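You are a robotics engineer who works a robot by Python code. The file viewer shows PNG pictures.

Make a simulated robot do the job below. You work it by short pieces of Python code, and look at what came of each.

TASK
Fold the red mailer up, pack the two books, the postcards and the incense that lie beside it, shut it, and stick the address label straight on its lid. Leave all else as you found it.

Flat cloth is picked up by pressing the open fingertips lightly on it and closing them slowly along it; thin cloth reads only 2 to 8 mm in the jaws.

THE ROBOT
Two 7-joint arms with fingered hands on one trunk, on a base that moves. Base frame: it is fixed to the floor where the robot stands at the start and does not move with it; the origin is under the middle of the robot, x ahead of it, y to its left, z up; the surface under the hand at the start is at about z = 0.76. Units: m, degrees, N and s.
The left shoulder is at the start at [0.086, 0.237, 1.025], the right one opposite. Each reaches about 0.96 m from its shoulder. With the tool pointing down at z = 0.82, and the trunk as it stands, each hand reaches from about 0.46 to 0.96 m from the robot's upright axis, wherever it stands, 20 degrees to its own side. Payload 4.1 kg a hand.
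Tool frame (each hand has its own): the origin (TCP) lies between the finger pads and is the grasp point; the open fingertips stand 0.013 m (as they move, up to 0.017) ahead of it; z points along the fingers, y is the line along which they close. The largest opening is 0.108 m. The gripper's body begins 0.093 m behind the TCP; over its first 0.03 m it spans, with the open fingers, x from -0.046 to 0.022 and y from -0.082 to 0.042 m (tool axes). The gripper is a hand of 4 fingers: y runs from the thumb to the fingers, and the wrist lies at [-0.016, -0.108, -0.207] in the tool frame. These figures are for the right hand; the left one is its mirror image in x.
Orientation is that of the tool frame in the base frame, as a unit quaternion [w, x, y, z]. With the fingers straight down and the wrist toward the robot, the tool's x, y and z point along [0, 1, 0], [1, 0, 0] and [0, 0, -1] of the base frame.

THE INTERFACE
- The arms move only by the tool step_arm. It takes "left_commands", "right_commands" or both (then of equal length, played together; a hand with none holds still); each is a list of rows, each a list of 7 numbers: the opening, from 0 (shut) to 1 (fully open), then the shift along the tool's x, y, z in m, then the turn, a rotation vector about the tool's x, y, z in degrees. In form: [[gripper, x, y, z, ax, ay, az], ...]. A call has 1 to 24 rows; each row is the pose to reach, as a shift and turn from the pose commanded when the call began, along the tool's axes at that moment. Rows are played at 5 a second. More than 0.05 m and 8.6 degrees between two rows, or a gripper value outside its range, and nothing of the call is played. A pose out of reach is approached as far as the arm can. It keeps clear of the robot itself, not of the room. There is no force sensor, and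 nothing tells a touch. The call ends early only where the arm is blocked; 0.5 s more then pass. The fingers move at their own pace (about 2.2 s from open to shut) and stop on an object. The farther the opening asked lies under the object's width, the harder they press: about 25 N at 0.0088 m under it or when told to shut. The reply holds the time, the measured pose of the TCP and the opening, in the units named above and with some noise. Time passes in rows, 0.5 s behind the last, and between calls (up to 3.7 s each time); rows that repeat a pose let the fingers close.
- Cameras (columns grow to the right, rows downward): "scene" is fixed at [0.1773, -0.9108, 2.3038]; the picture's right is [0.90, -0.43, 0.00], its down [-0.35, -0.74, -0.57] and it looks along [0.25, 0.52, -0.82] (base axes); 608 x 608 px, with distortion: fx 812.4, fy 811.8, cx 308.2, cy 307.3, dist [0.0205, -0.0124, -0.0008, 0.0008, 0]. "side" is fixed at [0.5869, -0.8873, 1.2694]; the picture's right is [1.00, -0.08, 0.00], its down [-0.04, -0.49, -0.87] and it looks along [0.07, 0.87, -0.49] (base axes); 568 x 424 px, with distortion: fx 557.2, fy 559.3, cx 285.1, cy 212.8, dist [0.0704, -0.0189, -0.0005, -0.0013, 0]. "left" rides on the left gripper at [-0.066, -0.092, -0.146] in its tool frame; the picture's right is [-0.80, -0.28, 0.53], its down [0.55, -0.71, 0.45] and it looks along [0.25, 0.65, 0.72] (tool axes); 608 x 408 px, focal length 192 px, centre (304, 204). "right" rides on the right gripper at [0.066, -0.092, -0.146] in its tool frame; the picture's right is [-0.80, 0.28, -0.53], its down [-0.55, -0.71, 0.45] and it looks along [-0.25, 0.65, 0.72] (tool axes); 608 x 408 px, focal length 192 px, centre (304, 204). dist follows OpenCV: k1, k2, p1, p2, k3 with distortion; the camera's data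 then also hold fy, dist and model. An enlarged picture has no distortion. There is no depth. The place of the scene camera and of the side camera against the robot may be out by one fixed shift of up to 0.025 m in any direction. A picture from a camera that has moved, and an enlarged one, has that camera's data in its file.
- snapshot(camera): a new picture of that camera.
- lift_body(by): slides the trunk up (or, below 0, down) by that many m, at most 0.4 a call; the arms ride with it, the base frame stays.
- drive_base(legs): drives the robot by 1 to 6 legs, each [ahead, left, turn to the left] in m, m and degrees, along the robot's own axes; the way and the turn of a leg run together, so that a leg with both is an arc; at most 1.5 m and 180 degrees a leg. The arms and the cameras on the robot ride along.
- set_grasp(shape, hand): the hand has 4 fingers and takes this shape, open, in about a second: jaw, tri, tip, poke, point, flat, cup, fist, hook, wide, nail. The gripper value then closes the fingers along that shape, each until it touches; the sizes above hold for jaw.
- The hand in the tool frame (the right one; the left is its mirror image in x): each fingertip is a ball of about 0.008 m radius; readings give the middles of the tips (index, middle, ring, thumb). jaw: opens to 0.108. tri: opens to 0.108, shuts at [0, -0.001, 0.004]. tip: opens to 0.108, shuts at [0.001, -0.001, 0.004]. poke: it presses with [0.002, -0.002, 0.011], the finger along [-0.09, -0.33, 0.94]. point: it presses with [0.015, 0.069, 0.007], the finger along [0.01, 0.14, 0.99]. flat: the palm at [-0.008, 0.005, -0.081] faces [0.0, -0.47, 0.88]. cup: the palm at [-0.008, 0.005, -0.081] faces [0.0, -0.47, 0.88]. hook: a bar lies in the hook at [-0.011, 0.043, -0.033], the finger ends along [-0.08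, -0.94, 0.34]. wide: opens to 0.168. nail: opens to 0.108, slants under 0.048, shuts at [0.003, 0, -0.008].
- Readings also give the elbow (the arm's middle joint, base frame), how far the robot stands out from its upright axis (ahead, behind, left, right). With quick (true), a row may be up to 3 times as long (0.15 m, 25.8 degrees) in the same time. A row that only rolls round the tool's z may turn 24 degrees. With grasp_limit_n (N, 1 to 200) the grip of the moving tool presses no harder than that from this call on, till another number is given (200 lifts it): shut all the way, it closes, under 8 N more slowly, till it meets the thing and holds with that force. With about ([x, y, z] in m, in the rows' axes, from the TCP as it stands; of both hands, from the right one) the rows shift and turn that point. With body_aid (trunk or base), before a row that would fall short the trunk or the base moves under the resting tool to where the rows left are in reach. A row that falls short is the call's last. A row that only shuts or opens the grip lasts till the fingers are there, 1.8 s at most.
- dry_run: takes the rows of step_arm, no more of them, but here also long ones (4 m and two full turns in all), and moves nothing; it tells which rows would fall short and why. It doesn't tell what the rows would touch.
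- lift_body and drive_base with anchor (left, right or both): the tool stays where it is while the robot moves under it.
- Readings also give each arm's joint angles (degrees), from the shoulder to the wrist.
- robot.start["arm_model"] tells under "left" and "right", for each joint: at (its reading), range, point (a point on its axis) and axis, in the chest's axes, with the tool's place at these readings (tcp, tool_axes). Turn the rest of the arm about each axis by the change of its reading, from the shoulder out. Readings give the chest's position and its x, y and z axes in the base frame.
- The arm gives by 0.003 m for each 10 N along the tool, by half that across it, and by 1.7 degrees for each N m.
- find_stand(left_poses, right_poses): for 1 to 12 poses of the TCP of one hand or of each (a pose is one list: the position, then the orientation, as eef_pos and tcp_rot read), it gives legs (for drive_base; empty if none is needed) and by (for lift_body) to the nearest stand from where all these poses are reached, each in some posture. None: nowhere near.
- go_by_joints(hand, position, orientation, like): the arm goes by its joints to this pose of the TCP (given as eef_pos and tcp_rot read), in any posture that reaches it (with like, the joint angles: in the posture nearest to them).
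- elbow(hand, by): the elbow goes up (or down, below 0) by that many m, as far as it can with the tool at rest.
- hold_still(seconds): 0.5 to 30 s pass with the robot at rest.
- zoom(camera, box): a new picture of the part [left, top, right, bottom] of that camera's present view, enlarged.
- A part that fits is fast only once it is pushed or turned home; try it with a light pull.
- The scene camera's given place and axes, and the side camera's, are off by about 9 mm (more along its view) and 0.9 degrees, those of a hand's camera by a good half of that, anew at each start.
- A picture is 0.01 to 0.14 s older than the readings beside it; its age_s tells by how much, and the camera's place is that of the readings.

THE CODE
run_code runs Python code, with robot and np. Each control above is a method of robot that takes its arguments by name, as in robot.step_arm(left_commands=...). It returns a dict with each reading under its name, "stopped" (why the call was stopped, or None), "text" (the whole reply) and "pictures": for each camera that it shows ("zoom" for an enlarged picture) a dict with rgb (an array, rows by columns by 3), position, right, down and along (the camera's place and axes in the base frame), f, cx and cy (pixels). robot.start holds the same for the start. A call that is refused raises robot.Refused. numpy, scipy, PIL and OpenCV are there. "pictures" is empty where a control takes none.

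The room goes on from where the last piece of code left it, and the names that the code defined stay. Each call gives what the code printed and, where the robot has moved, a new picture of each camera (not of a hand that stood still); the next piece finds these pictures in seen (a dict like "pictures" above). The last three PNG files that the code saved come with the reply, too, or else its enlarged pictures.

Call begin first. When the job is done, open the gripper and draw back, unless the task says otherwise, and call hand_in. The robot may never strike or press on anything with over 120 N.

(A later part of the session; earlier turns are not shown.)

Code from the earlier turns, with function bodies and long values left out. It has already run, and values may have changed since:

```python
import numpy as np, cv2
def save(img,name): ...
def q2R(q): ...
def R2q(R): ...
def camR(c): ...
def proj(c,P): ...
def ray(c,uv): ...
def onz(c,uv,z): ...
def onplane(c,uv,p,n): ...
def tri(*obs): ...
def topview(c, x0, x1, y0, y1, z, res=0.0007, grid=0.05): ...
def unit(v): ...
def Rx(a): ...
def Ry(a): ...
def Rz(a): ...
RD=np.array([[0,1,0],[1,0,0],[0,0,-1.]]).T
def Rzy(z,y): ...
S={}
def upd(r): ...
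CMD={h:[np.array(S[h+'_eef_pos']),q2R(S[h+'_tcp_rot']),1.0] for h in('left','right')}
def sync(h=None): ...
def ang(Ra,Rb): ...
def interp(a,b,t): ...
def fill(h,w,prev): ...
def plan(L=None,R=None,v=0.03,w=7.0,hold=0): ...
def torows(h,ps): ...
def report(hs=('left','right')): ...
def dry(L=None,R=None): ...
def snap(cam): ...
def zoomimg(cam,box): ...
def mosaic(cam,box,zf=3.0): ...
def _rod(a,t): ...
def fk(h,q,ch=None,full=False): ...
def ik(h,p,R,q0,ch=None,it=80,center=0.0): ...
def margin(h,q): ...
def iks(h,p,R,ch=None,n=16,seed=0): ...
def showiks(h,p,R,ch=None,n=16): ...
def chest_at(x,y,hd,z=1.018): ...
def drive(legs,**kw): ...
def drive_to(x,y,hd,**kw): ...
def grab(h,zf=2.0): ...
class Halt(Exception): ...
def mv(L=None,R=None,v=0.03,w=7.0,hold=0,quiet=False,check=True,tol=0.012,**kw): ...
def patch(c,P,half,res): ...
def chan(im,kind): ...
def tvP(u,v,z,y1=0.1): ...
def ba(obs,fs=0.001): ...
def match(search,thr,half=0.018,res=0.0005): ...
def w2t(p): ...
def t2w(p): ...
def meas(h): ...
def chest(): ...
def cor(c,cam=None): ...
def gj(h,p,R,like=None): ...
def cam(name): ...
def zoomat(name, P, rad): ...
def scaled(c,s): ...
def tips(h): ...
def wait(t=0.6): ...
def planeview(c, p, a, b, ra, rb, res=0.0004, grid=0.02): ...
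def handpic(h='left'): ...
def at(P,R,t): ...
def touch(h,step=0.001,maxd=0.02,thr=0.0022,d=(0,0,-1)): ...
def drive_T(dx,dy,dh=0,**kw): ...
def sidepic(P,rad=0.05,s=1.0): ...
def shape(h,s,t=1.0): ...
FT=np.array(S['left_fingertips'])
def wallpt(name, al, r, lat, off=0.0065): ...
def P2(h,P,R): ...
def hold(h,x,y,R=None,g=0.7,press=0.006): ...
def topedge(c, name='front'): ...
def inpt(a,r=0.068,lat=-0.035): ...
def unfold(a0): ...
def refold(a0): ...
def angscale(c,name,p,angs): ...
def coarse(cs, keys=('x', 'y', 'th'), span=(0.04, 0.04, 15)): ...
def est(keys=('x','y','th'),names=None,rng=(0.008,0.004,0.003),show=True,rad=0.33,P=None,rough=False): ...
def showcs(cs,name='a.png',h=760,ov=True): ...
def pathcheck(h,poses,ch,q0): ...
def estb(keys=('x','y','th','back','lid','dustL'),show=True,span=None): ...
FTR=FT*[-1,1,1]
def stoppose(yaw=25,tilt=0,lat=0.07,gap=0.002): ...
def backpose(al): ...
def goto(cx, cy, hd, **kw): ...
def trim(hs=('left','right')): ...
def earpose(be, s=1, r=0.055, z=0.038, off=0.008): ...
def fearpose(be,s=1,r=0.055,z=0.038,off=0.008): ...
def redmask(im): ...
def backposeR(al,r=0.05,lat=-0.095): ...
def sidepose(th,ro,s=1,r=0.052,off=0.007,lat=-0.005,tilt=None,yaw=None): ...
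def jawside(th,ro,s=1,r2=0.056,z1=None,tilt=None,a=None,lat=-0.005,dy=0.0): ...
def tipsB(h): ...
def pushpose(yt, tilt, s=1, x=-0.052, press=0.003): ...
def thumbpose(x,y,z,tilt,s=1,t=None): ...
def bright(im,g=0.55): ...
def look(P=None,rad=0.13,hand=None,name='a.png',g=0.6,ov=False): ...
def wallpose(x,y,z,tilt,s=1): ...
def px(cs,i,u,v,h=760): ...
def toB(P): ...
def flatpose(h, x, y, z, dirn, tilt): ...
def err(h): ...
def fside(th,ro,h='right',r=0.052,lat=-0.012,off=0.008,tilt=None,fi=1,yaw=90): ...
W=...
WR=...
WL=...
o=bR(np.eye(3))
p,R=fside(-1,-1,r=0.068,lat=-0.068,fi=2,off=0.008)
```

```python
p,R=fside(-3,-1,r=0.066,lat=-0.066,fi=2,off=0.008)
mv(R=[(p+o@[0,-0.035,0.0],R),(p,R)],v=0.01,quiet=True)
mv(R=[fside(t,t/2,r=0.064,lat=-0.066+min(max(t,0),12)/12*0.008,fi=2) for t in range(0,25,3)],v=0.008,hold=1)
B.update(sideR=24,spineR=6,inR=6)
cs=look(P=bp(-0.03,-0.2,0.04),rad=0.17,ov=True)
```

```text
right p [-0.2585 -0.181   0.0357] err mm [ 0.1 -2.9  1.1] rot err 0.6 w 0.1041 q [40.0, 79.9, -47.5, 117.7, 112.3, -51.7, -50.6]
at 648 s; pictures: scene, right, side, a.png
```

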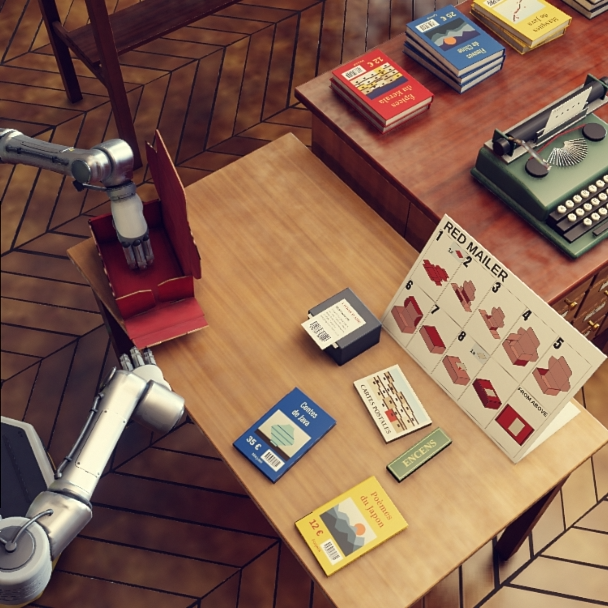

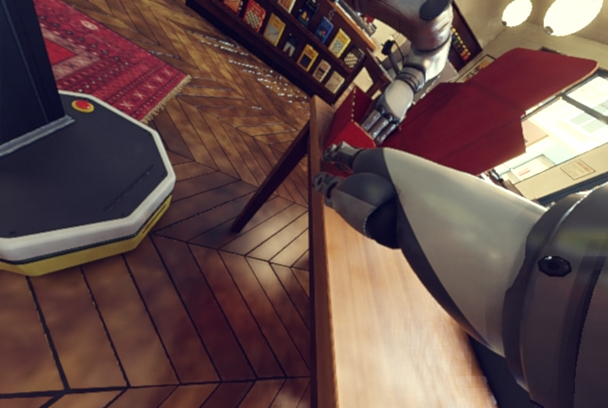

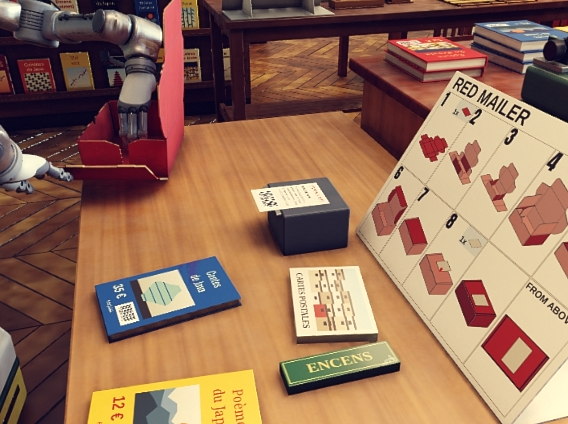

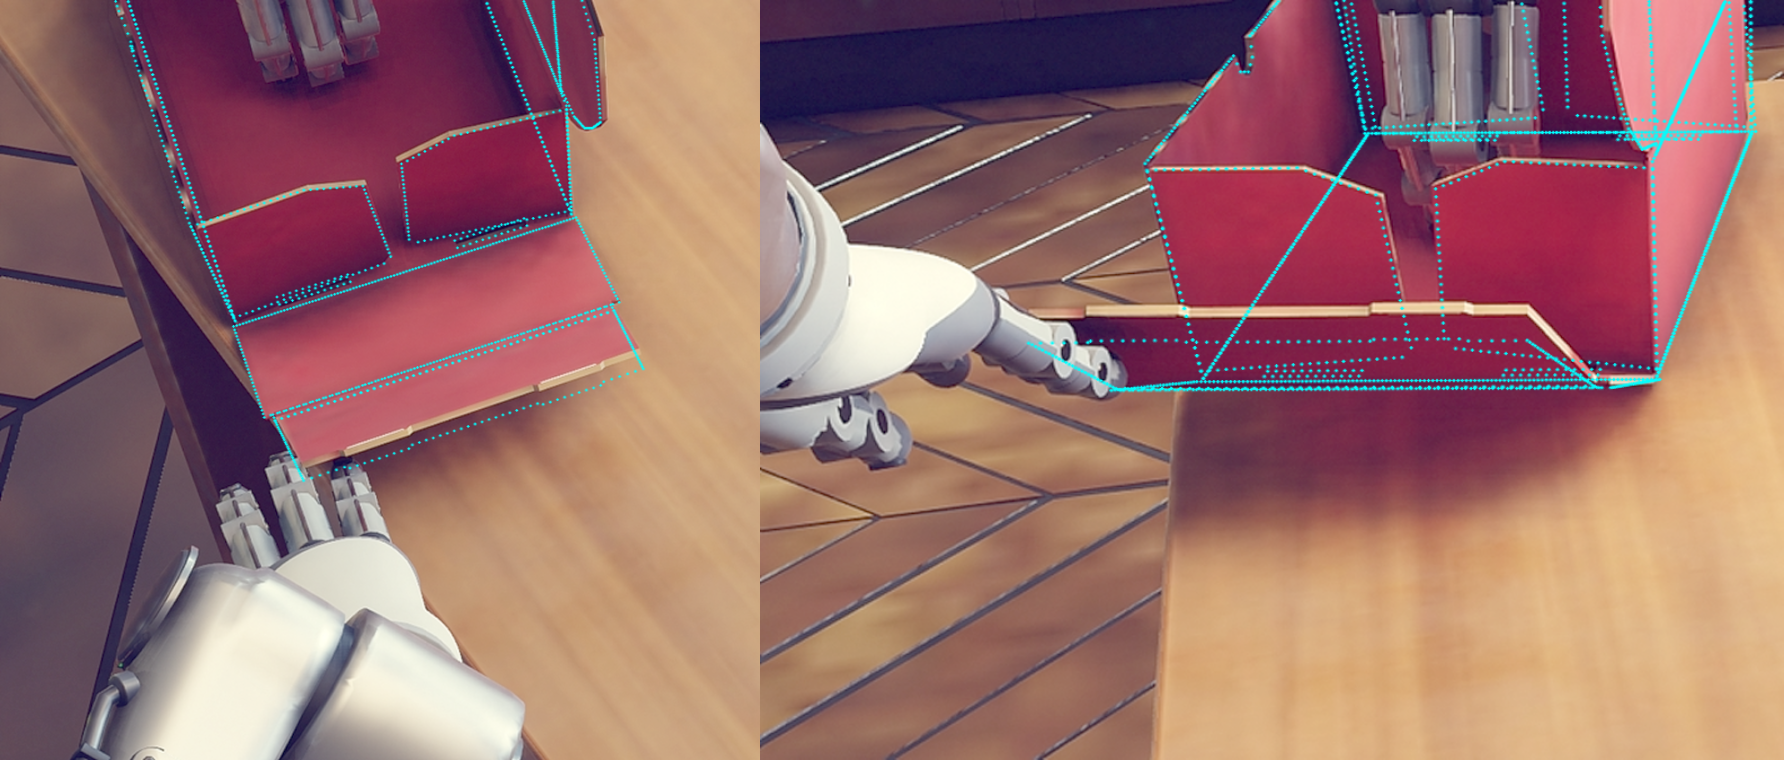

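```python
mv(R=[fside(t,t/2,r=0.06,lat=-0.056,fi=2) for t in range(28,57,4)],v=0.012,hold=1,quiet=True)
mv(R=[fside(t,t/2,r=0.06,lat=-0.056,fi=2) for t in range(50,17,-6)],v=0.015,quiet=True)
mv(R=[(CMD['right'][0]+o@[0,-0.025,0.0],)],hold=1)
B.update(sideR=30,spineR=8,inR=8)
cs=look(P=bp(-0.03,-0.2,0.04),rad=0.17,ov=True)
```

```text
right p [-0.262  -0.206   0.0227] err mm [ 1.7 -1.5  2.4] rot err 0.3 w 0.1041 q [37.7, 80.4, -46.9, 114.4, 114.7, -52.4, -55.8]
at 656 s; pictures: scene, right, side, a.png
```

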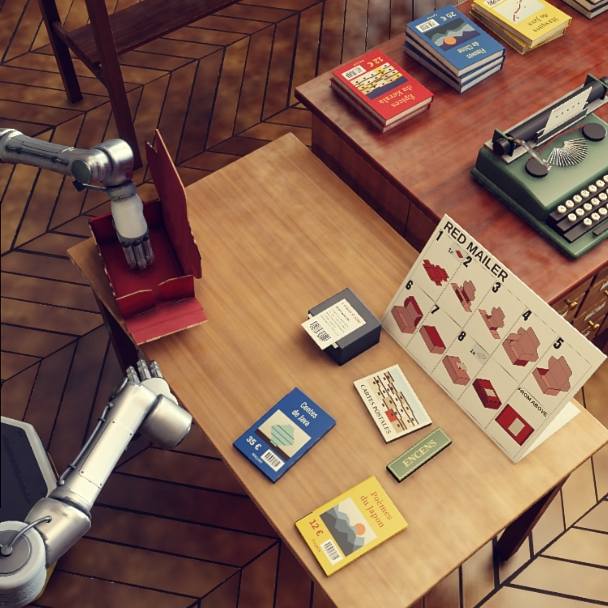

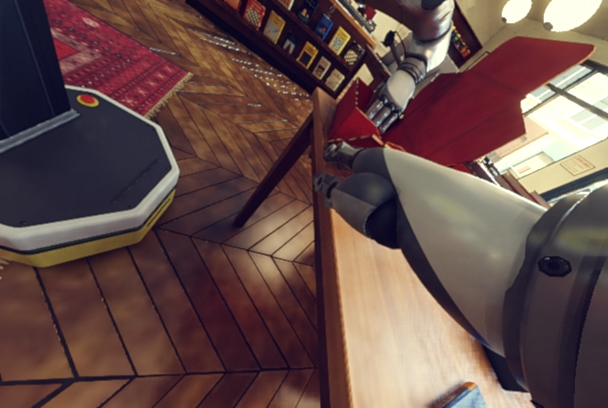

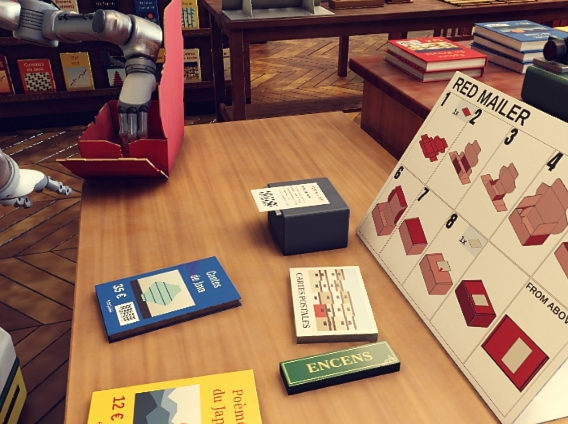

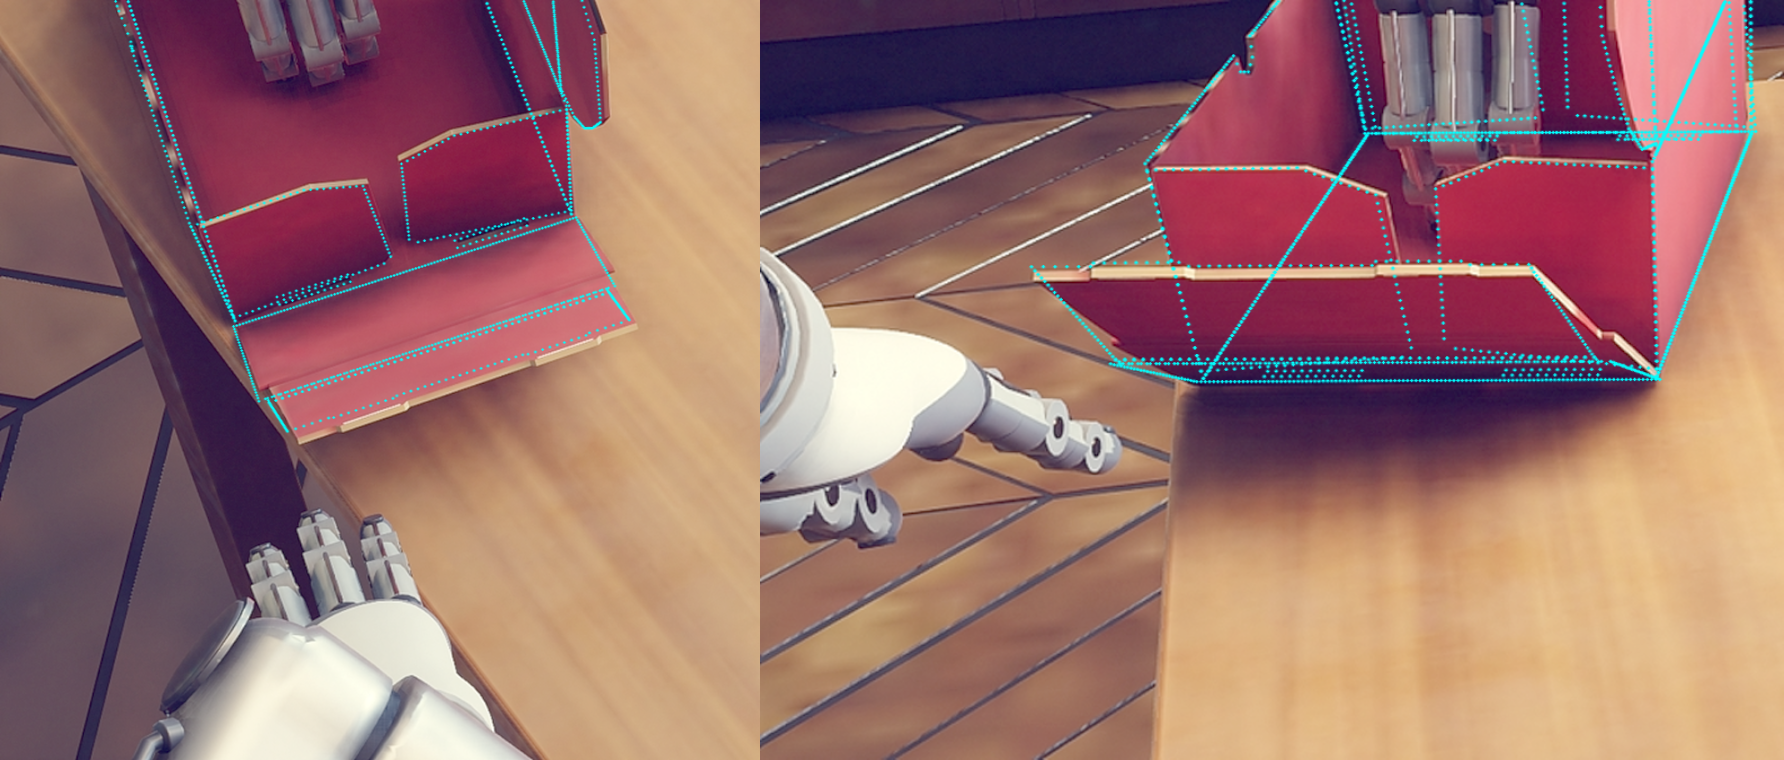

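```python
p,R=fside(28,4)
mv(R=[(p+o@[0,-0.04,-0.0],R),(p,R)],v=0.02,quiet=True)
mv(R=[fside(t,np.interp(t,[30,50,90],[5,18,45])) for t in range(32,91,4)]+[fside(90,r,r=0.049) for r in range(50,96,6)],v=0.01,hold=1)
B.update(sideR=90,spineR=46,inR=46)
cs=look(P=bp(-0.0,-0.1,0.06),rad=0.15,ov=True,hand=['left'])
```

```text
right p [-0.143  -0.0193  0.1274] err mm [ 0.  -0.6  1.4] rot err 0.6 w 0.1041 q [78.8, 48.7, -67.0, 106.1, 91.4, -80.7, -10.2]
at 666 s; pictures: scene, right, side, a.png, b.png
```

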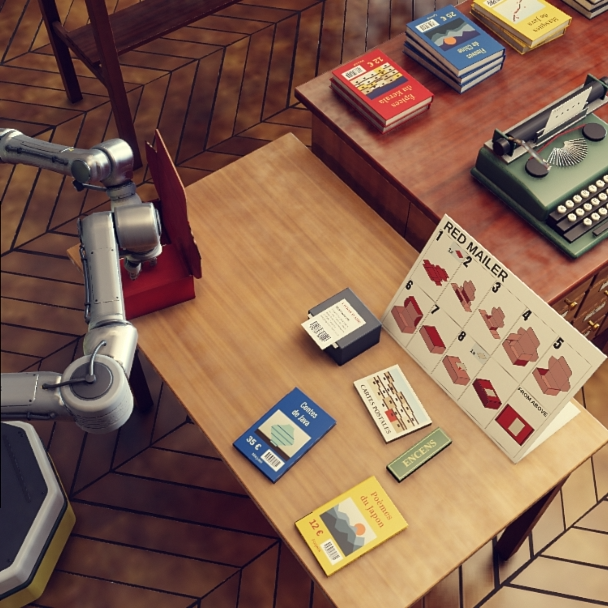

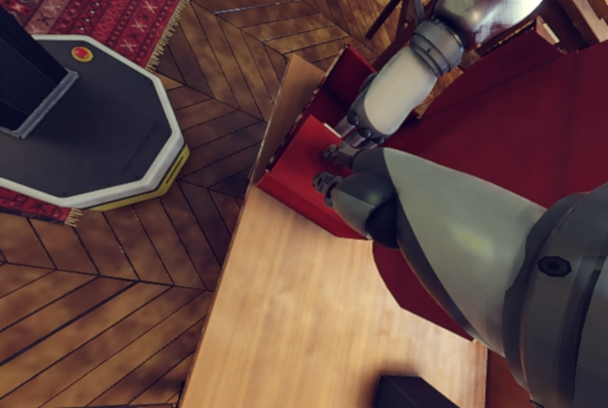

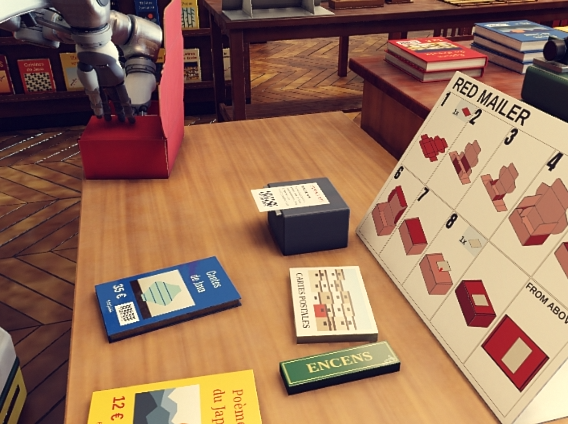

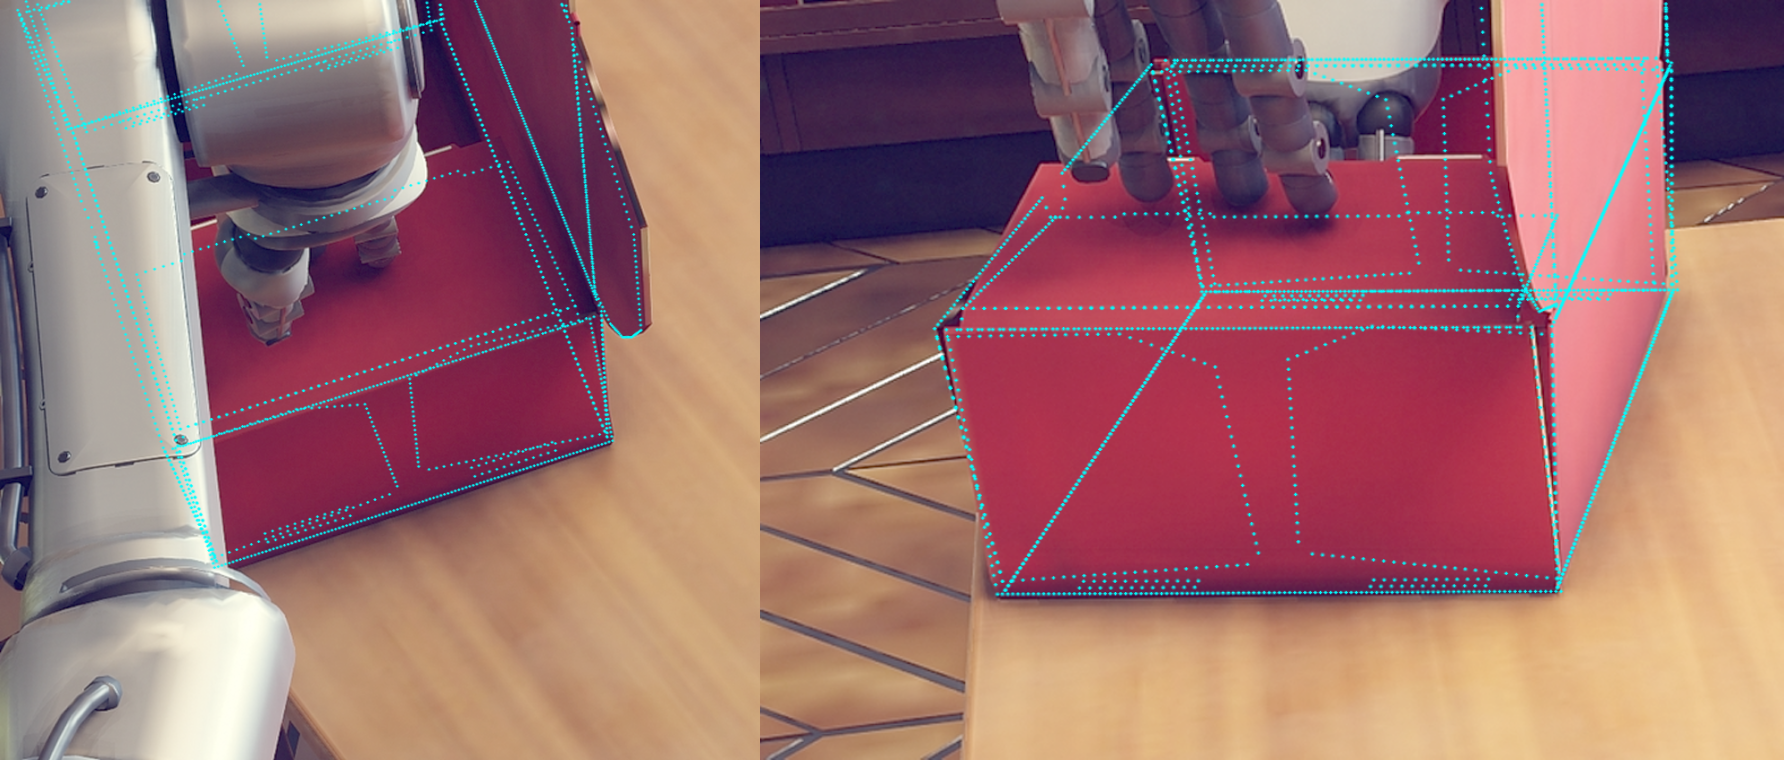

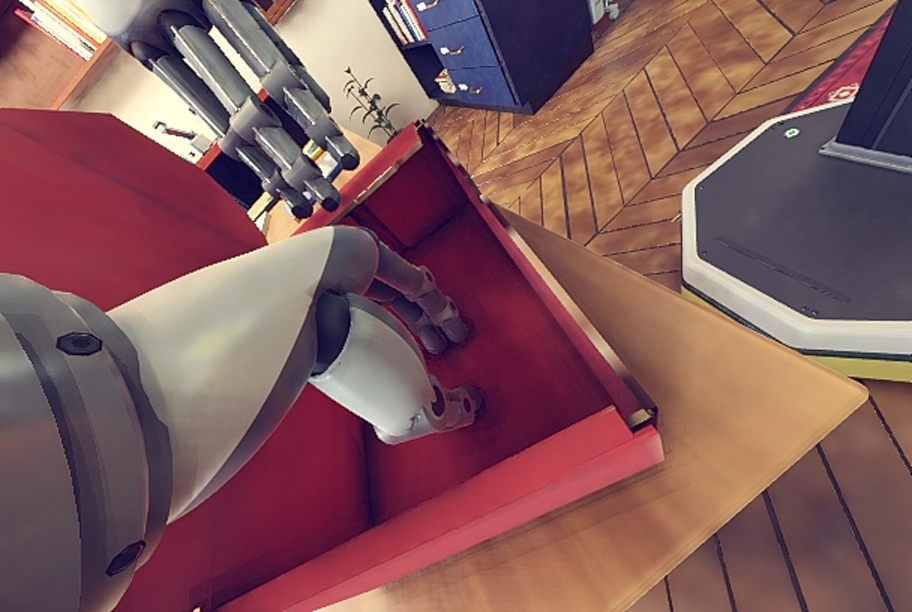

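```python
print(tipsB('right'),S['right_fingertips'])
mv(R=[fside(90,r,r=0.046) for r in range(98,129,6)],v=0.006,hold=1)
print(tipsB('right'),S['right_fingertips'])
B.update(sideR=90,spineR=58,inR=58)
cs=look(P=bp(-0.0,-0.1,0.06),rad=0.15,ov=False)
cl=scaled(cam('left'),2); save(overlay(cl,names=['inR','sideR','front']),'b.png')
```

```text
[[-0.0359 -0.072   0.1065]
 [-0.0115 -0.0608  0.1006]
 [ 0.0126 -0.0765  0.1028]
 [-0.0362 -0.1167  0.1314]] [[0.0134, 0.1047, -0.0264], [-0.011, 0.1174, -0.0259], [-0.0351, 0.1024, -0.0211], [0.0135, 0.0536, -0.0298]]
  right p [-0.1417 -0.0158  0.1231] err mm [0.8 0.9 4.4] rot err 1.3 w 0.1041 q [82.8, 42.9, -72.1, 102.3, 89.6, -88.5, -7.6]
[[-0.0361 -0.0746  0.0816]
 [-0.011  -0.067   0.0725]
 [ 0.0125 -0.0794  0.079 ]
 [-0.0363 -0.1135  0.1149]] [[0.0134, 0.1047, -0.0264], [-0.0116, 0.1162, -0.0235], [-0.0351, 0.1024, -0.0211], [0.0135, 0.0536, -0.0298]]
at 668 s; pictures: scene, right, side, a.png, b.png
```

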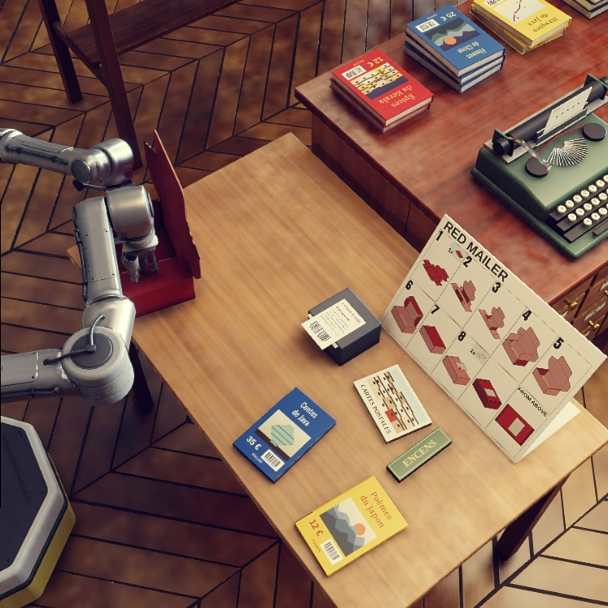

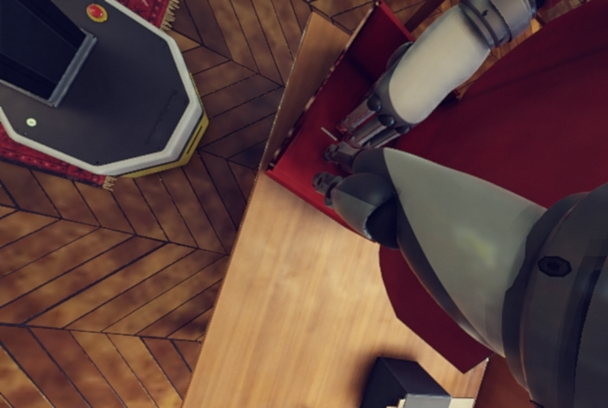

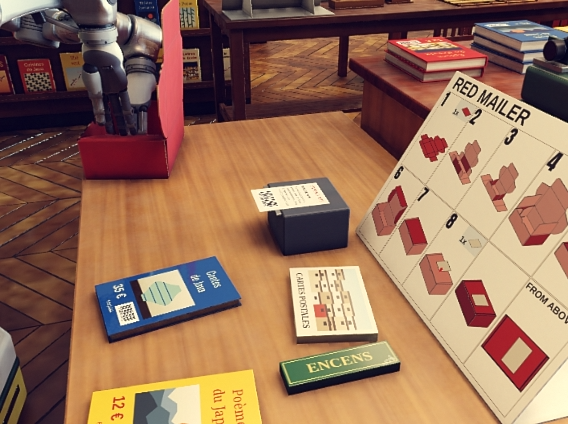

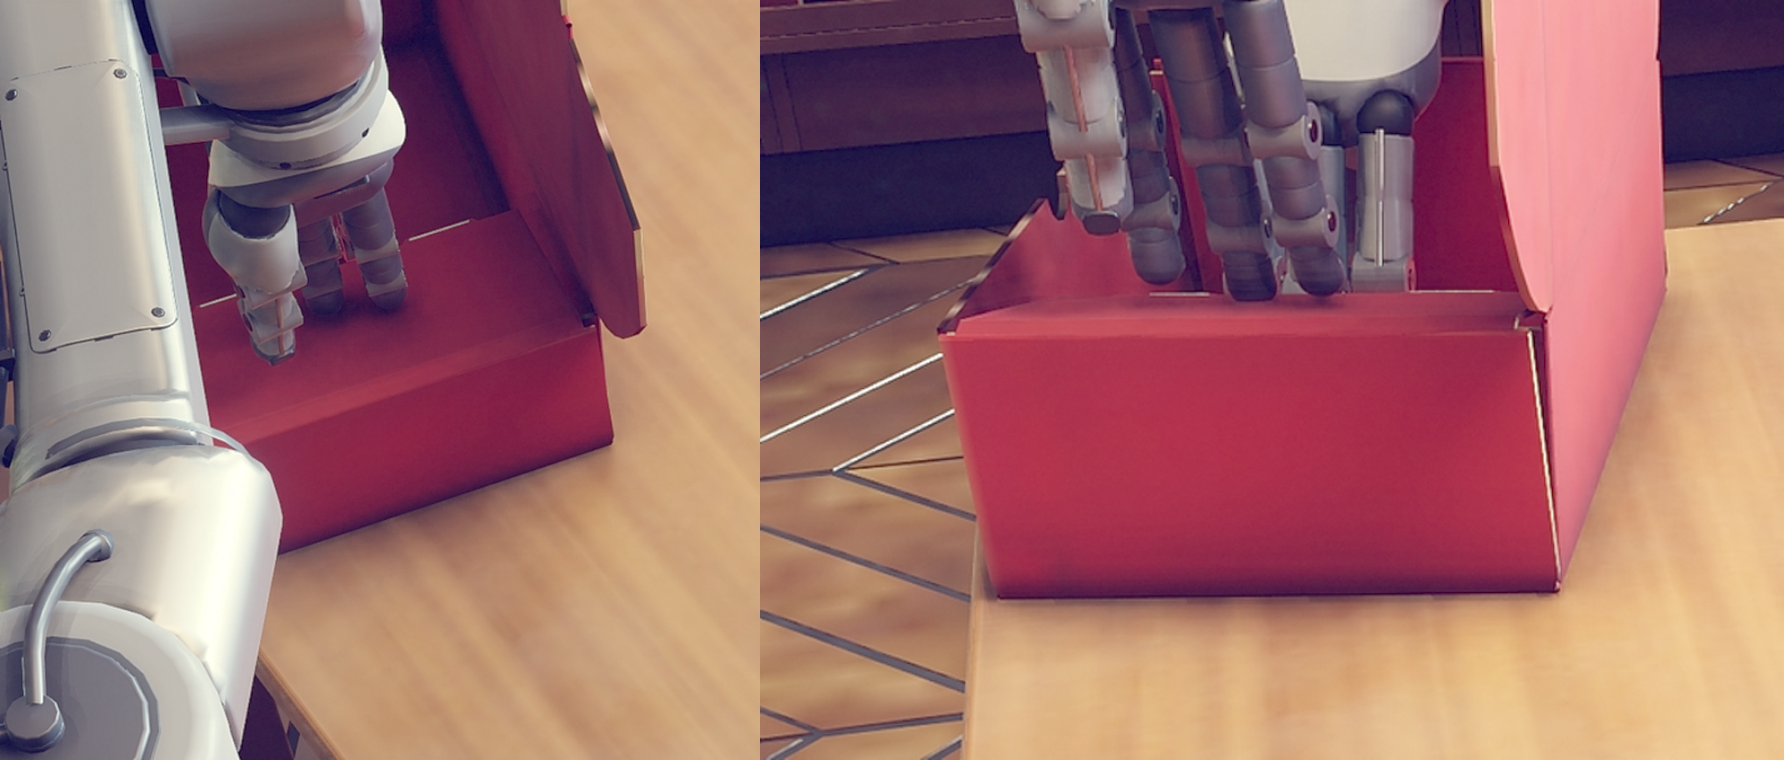

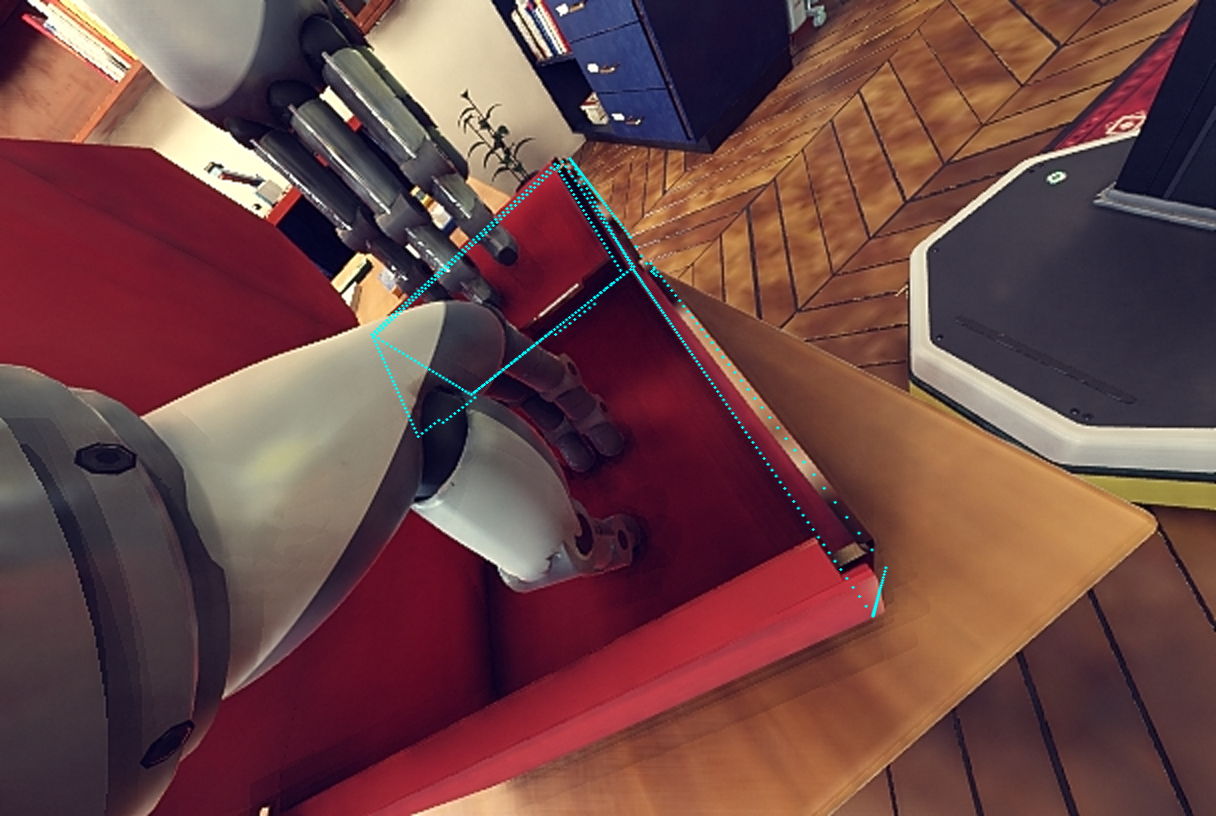

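```python
mv(L=[(bp(-0.015,0.035,0.03),),(bp(-0.012,0.06,0.10),),(bp(-0.005,0.14,0.14),)],v=0.025,quiet=True)
shape('left','flat')
B.update(spineR=57,inR=57)
p,R=fside(90,100,'left',r=0.066,lat=0.008,tilt=-15)
mv(L=[(p+o@[0,0.04,0.03],R),(p,R)],v=0.02,hold=1)
mv(L=[fside(90,r,'left',r=0.066,lat=0.008,tilt=-15) for r in(106,112,118,124,130)],v=0.006,hold=1)
print(tipsB('left'),tipsB('right'),err('right'))
B.update(spineR=63,inR=63)
cs=look(P=bp(-0.0,-0.08,0.06),rad=0.15,ov=False)
save(np.hstack([overlay(scaled(cam(h),1.6),names=['inR','sideR','front']) for h in('left','right')]),'b.png')
```

```text
left flat None 0.1036 [[-0.013, 0.1045, -0.0276], [0.0121, 0.1151, -0.0212], [0.0363, 0.1055, -0.0251], [-0.0146, 0.0543, -0.0301]]
  left p [-0.0607  0.2119  0.0938] err mm [-0.4  1.4 -0.6] rot err 0.2 w 0.1036 q [66.9, 41.7, -51.8, 93.6, 89.9, -84.8, -36.6]
  left p [-0.063   0.2028  0.0598] err mm [-0.2  1.7 -0.4] rot err 0.2 w 0.1036 q [65.4, 40.5, -54.2, 92.9, 88.2, -81.6, -37.1]
[[-0.0167 -0.0508  0.0597]
 [ 0.0084 -0.0594  0.0508]
 [ 0.0326 -0.0511  0.0571]
 [-0.0183 -0.0029  0.075 ]] [[-0.0353 -0.0754  0.0755]
 [-0.0094 -0.0704  0.0644]
 [ 0.0133 -0.0806  0.0731]
 [-0.0355 -0.1137  0.1095]] [1.1 1.  0.2]
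at 677 s; pictures: scene, right, left, side, a.png, b.png
```

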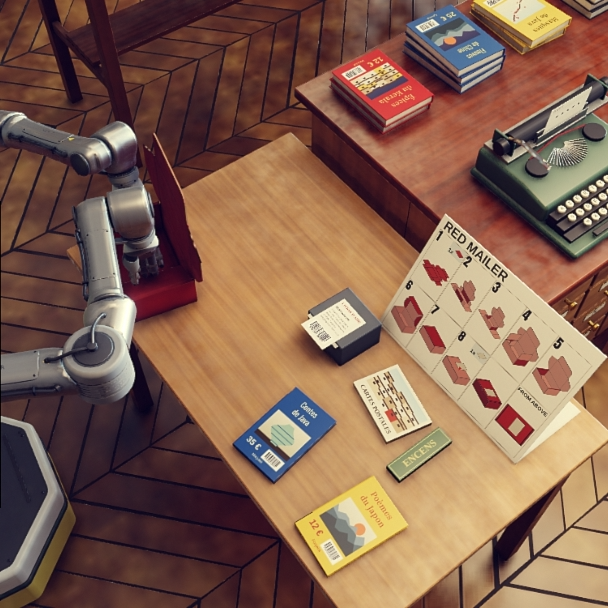

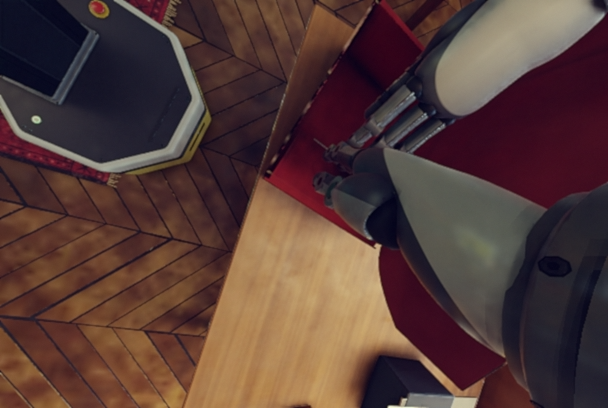

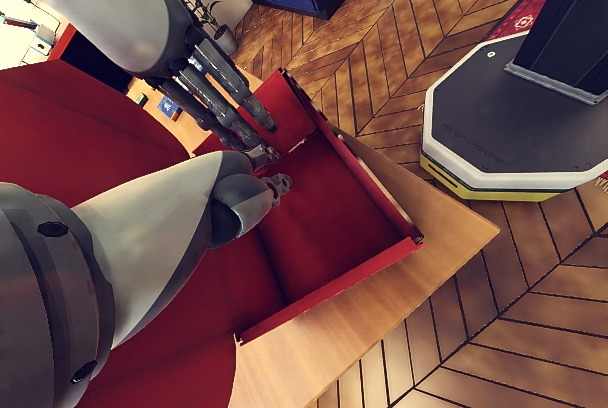

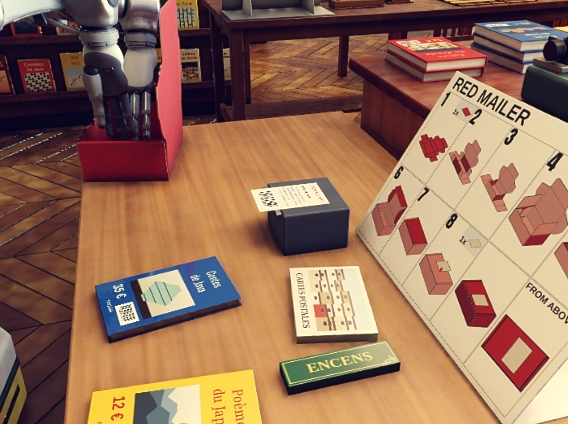

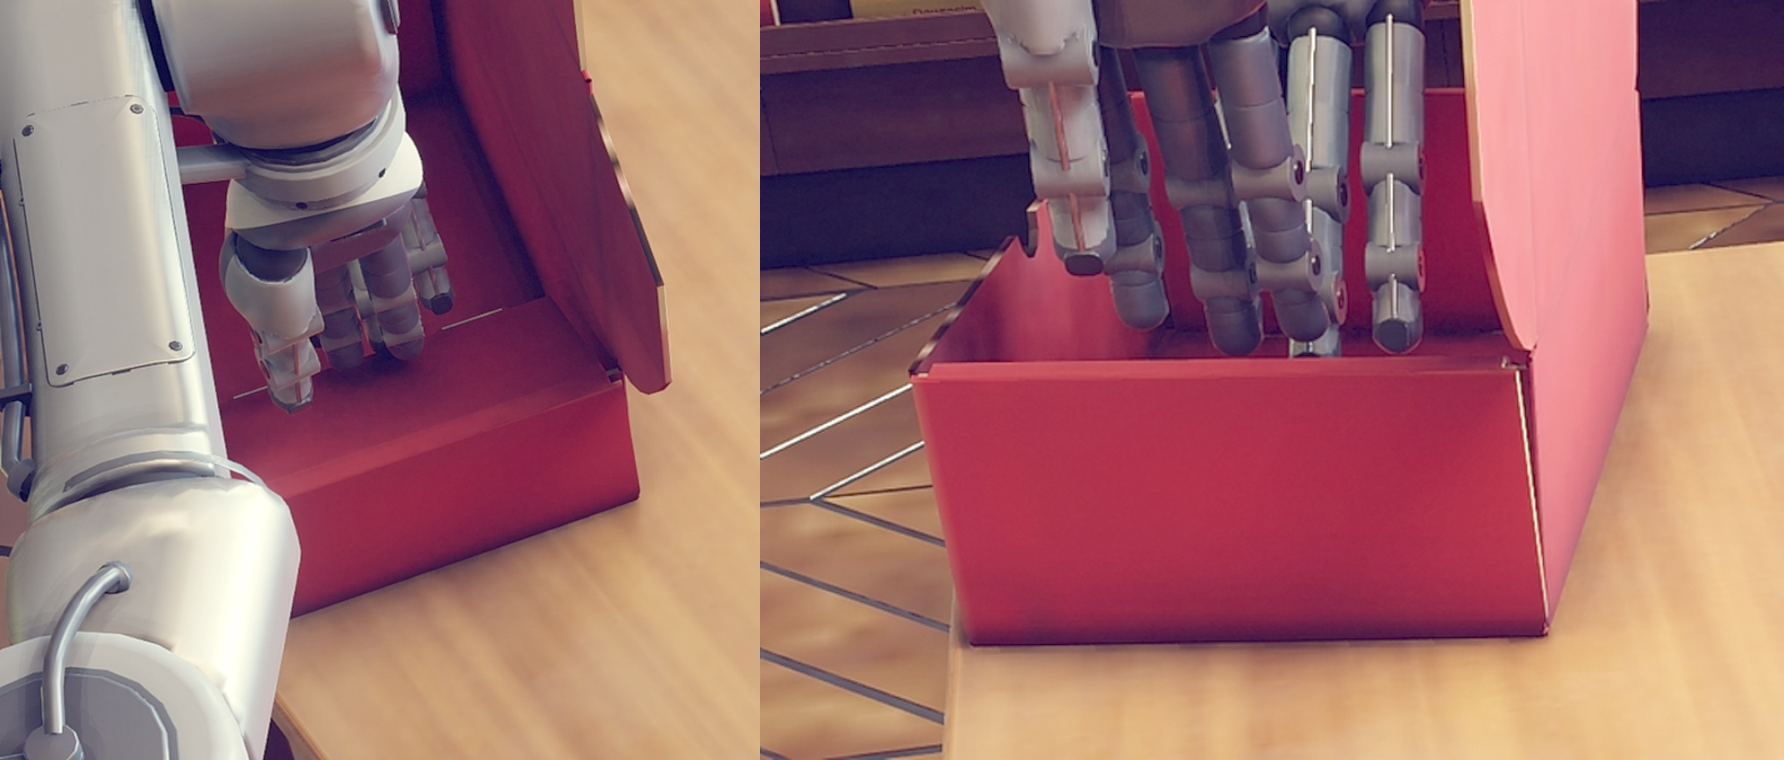

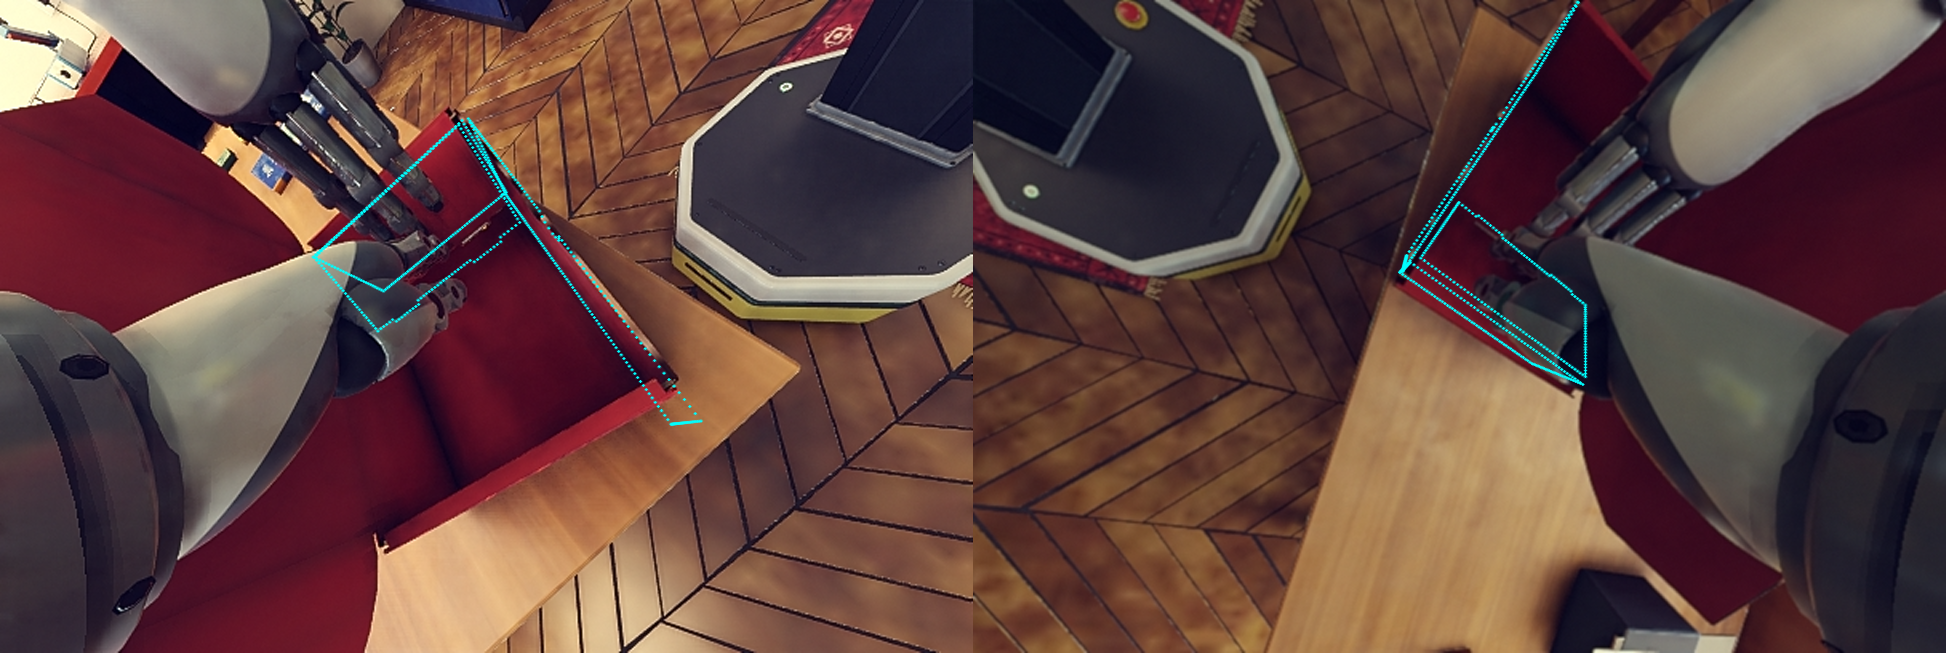

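```python
pr,Rr=CMD['right'][0].copy(),CMD['right'][1].copy()
mv(R=[(pr+o@[0,0.0,0.02],),(pr+o@[0,-0.02,0.05],),flatpose('right',0.0,-0.155,0.11,1,-15),flatpose('right',0.0,-0.155,0.04,1,-5)],v=0.02,hold=1)
B.update(y=B['y']-0.007)
cs=estb(keys=('x','y','th','back','lid'),show=False); o=bR(np.eye(3))
print(tipsB('left'),tipsB('right'))
cs=look(P=bp(-0.0,-0.08,0.06),rad=0.15,ov=True)
save(np.hstack([overlay(scaled(cam(h),1.6),names=['inR','sideR','front']) for h in('left','right')]),'b.png')
```

```text
right p [-0.1562 -0.109   0.0301] err mm [-0.7  1.7  0.9] rot err 0.2 w 0.1041 q [57.8, 62.0, -59.7, 106.7, 96.3, -59.5, -33.6]
{'x': -0.0754, 'y': 0.1367, 'th': -14.0, 'back': 87.0, 'lid': 1.0} 672 med 0.64 mm
[[-0.0194 -0.0412  0.0591]
 [ 0.0055 -0.0491  0.0497]
 [ 0.0299 -0.0425  0.0564]
 [-0.0201  0.0067  0.0746]] [[-0.0306 -0.1511  0.0472]
 [-0.0047 -0.1413  0.0405]
 [ 0.0178 -0.1548  0.0422]
 [-0.0315 -0.2017  0.0551]]
at 680 s; pictures: scene, right, side, a.png, b.png
```

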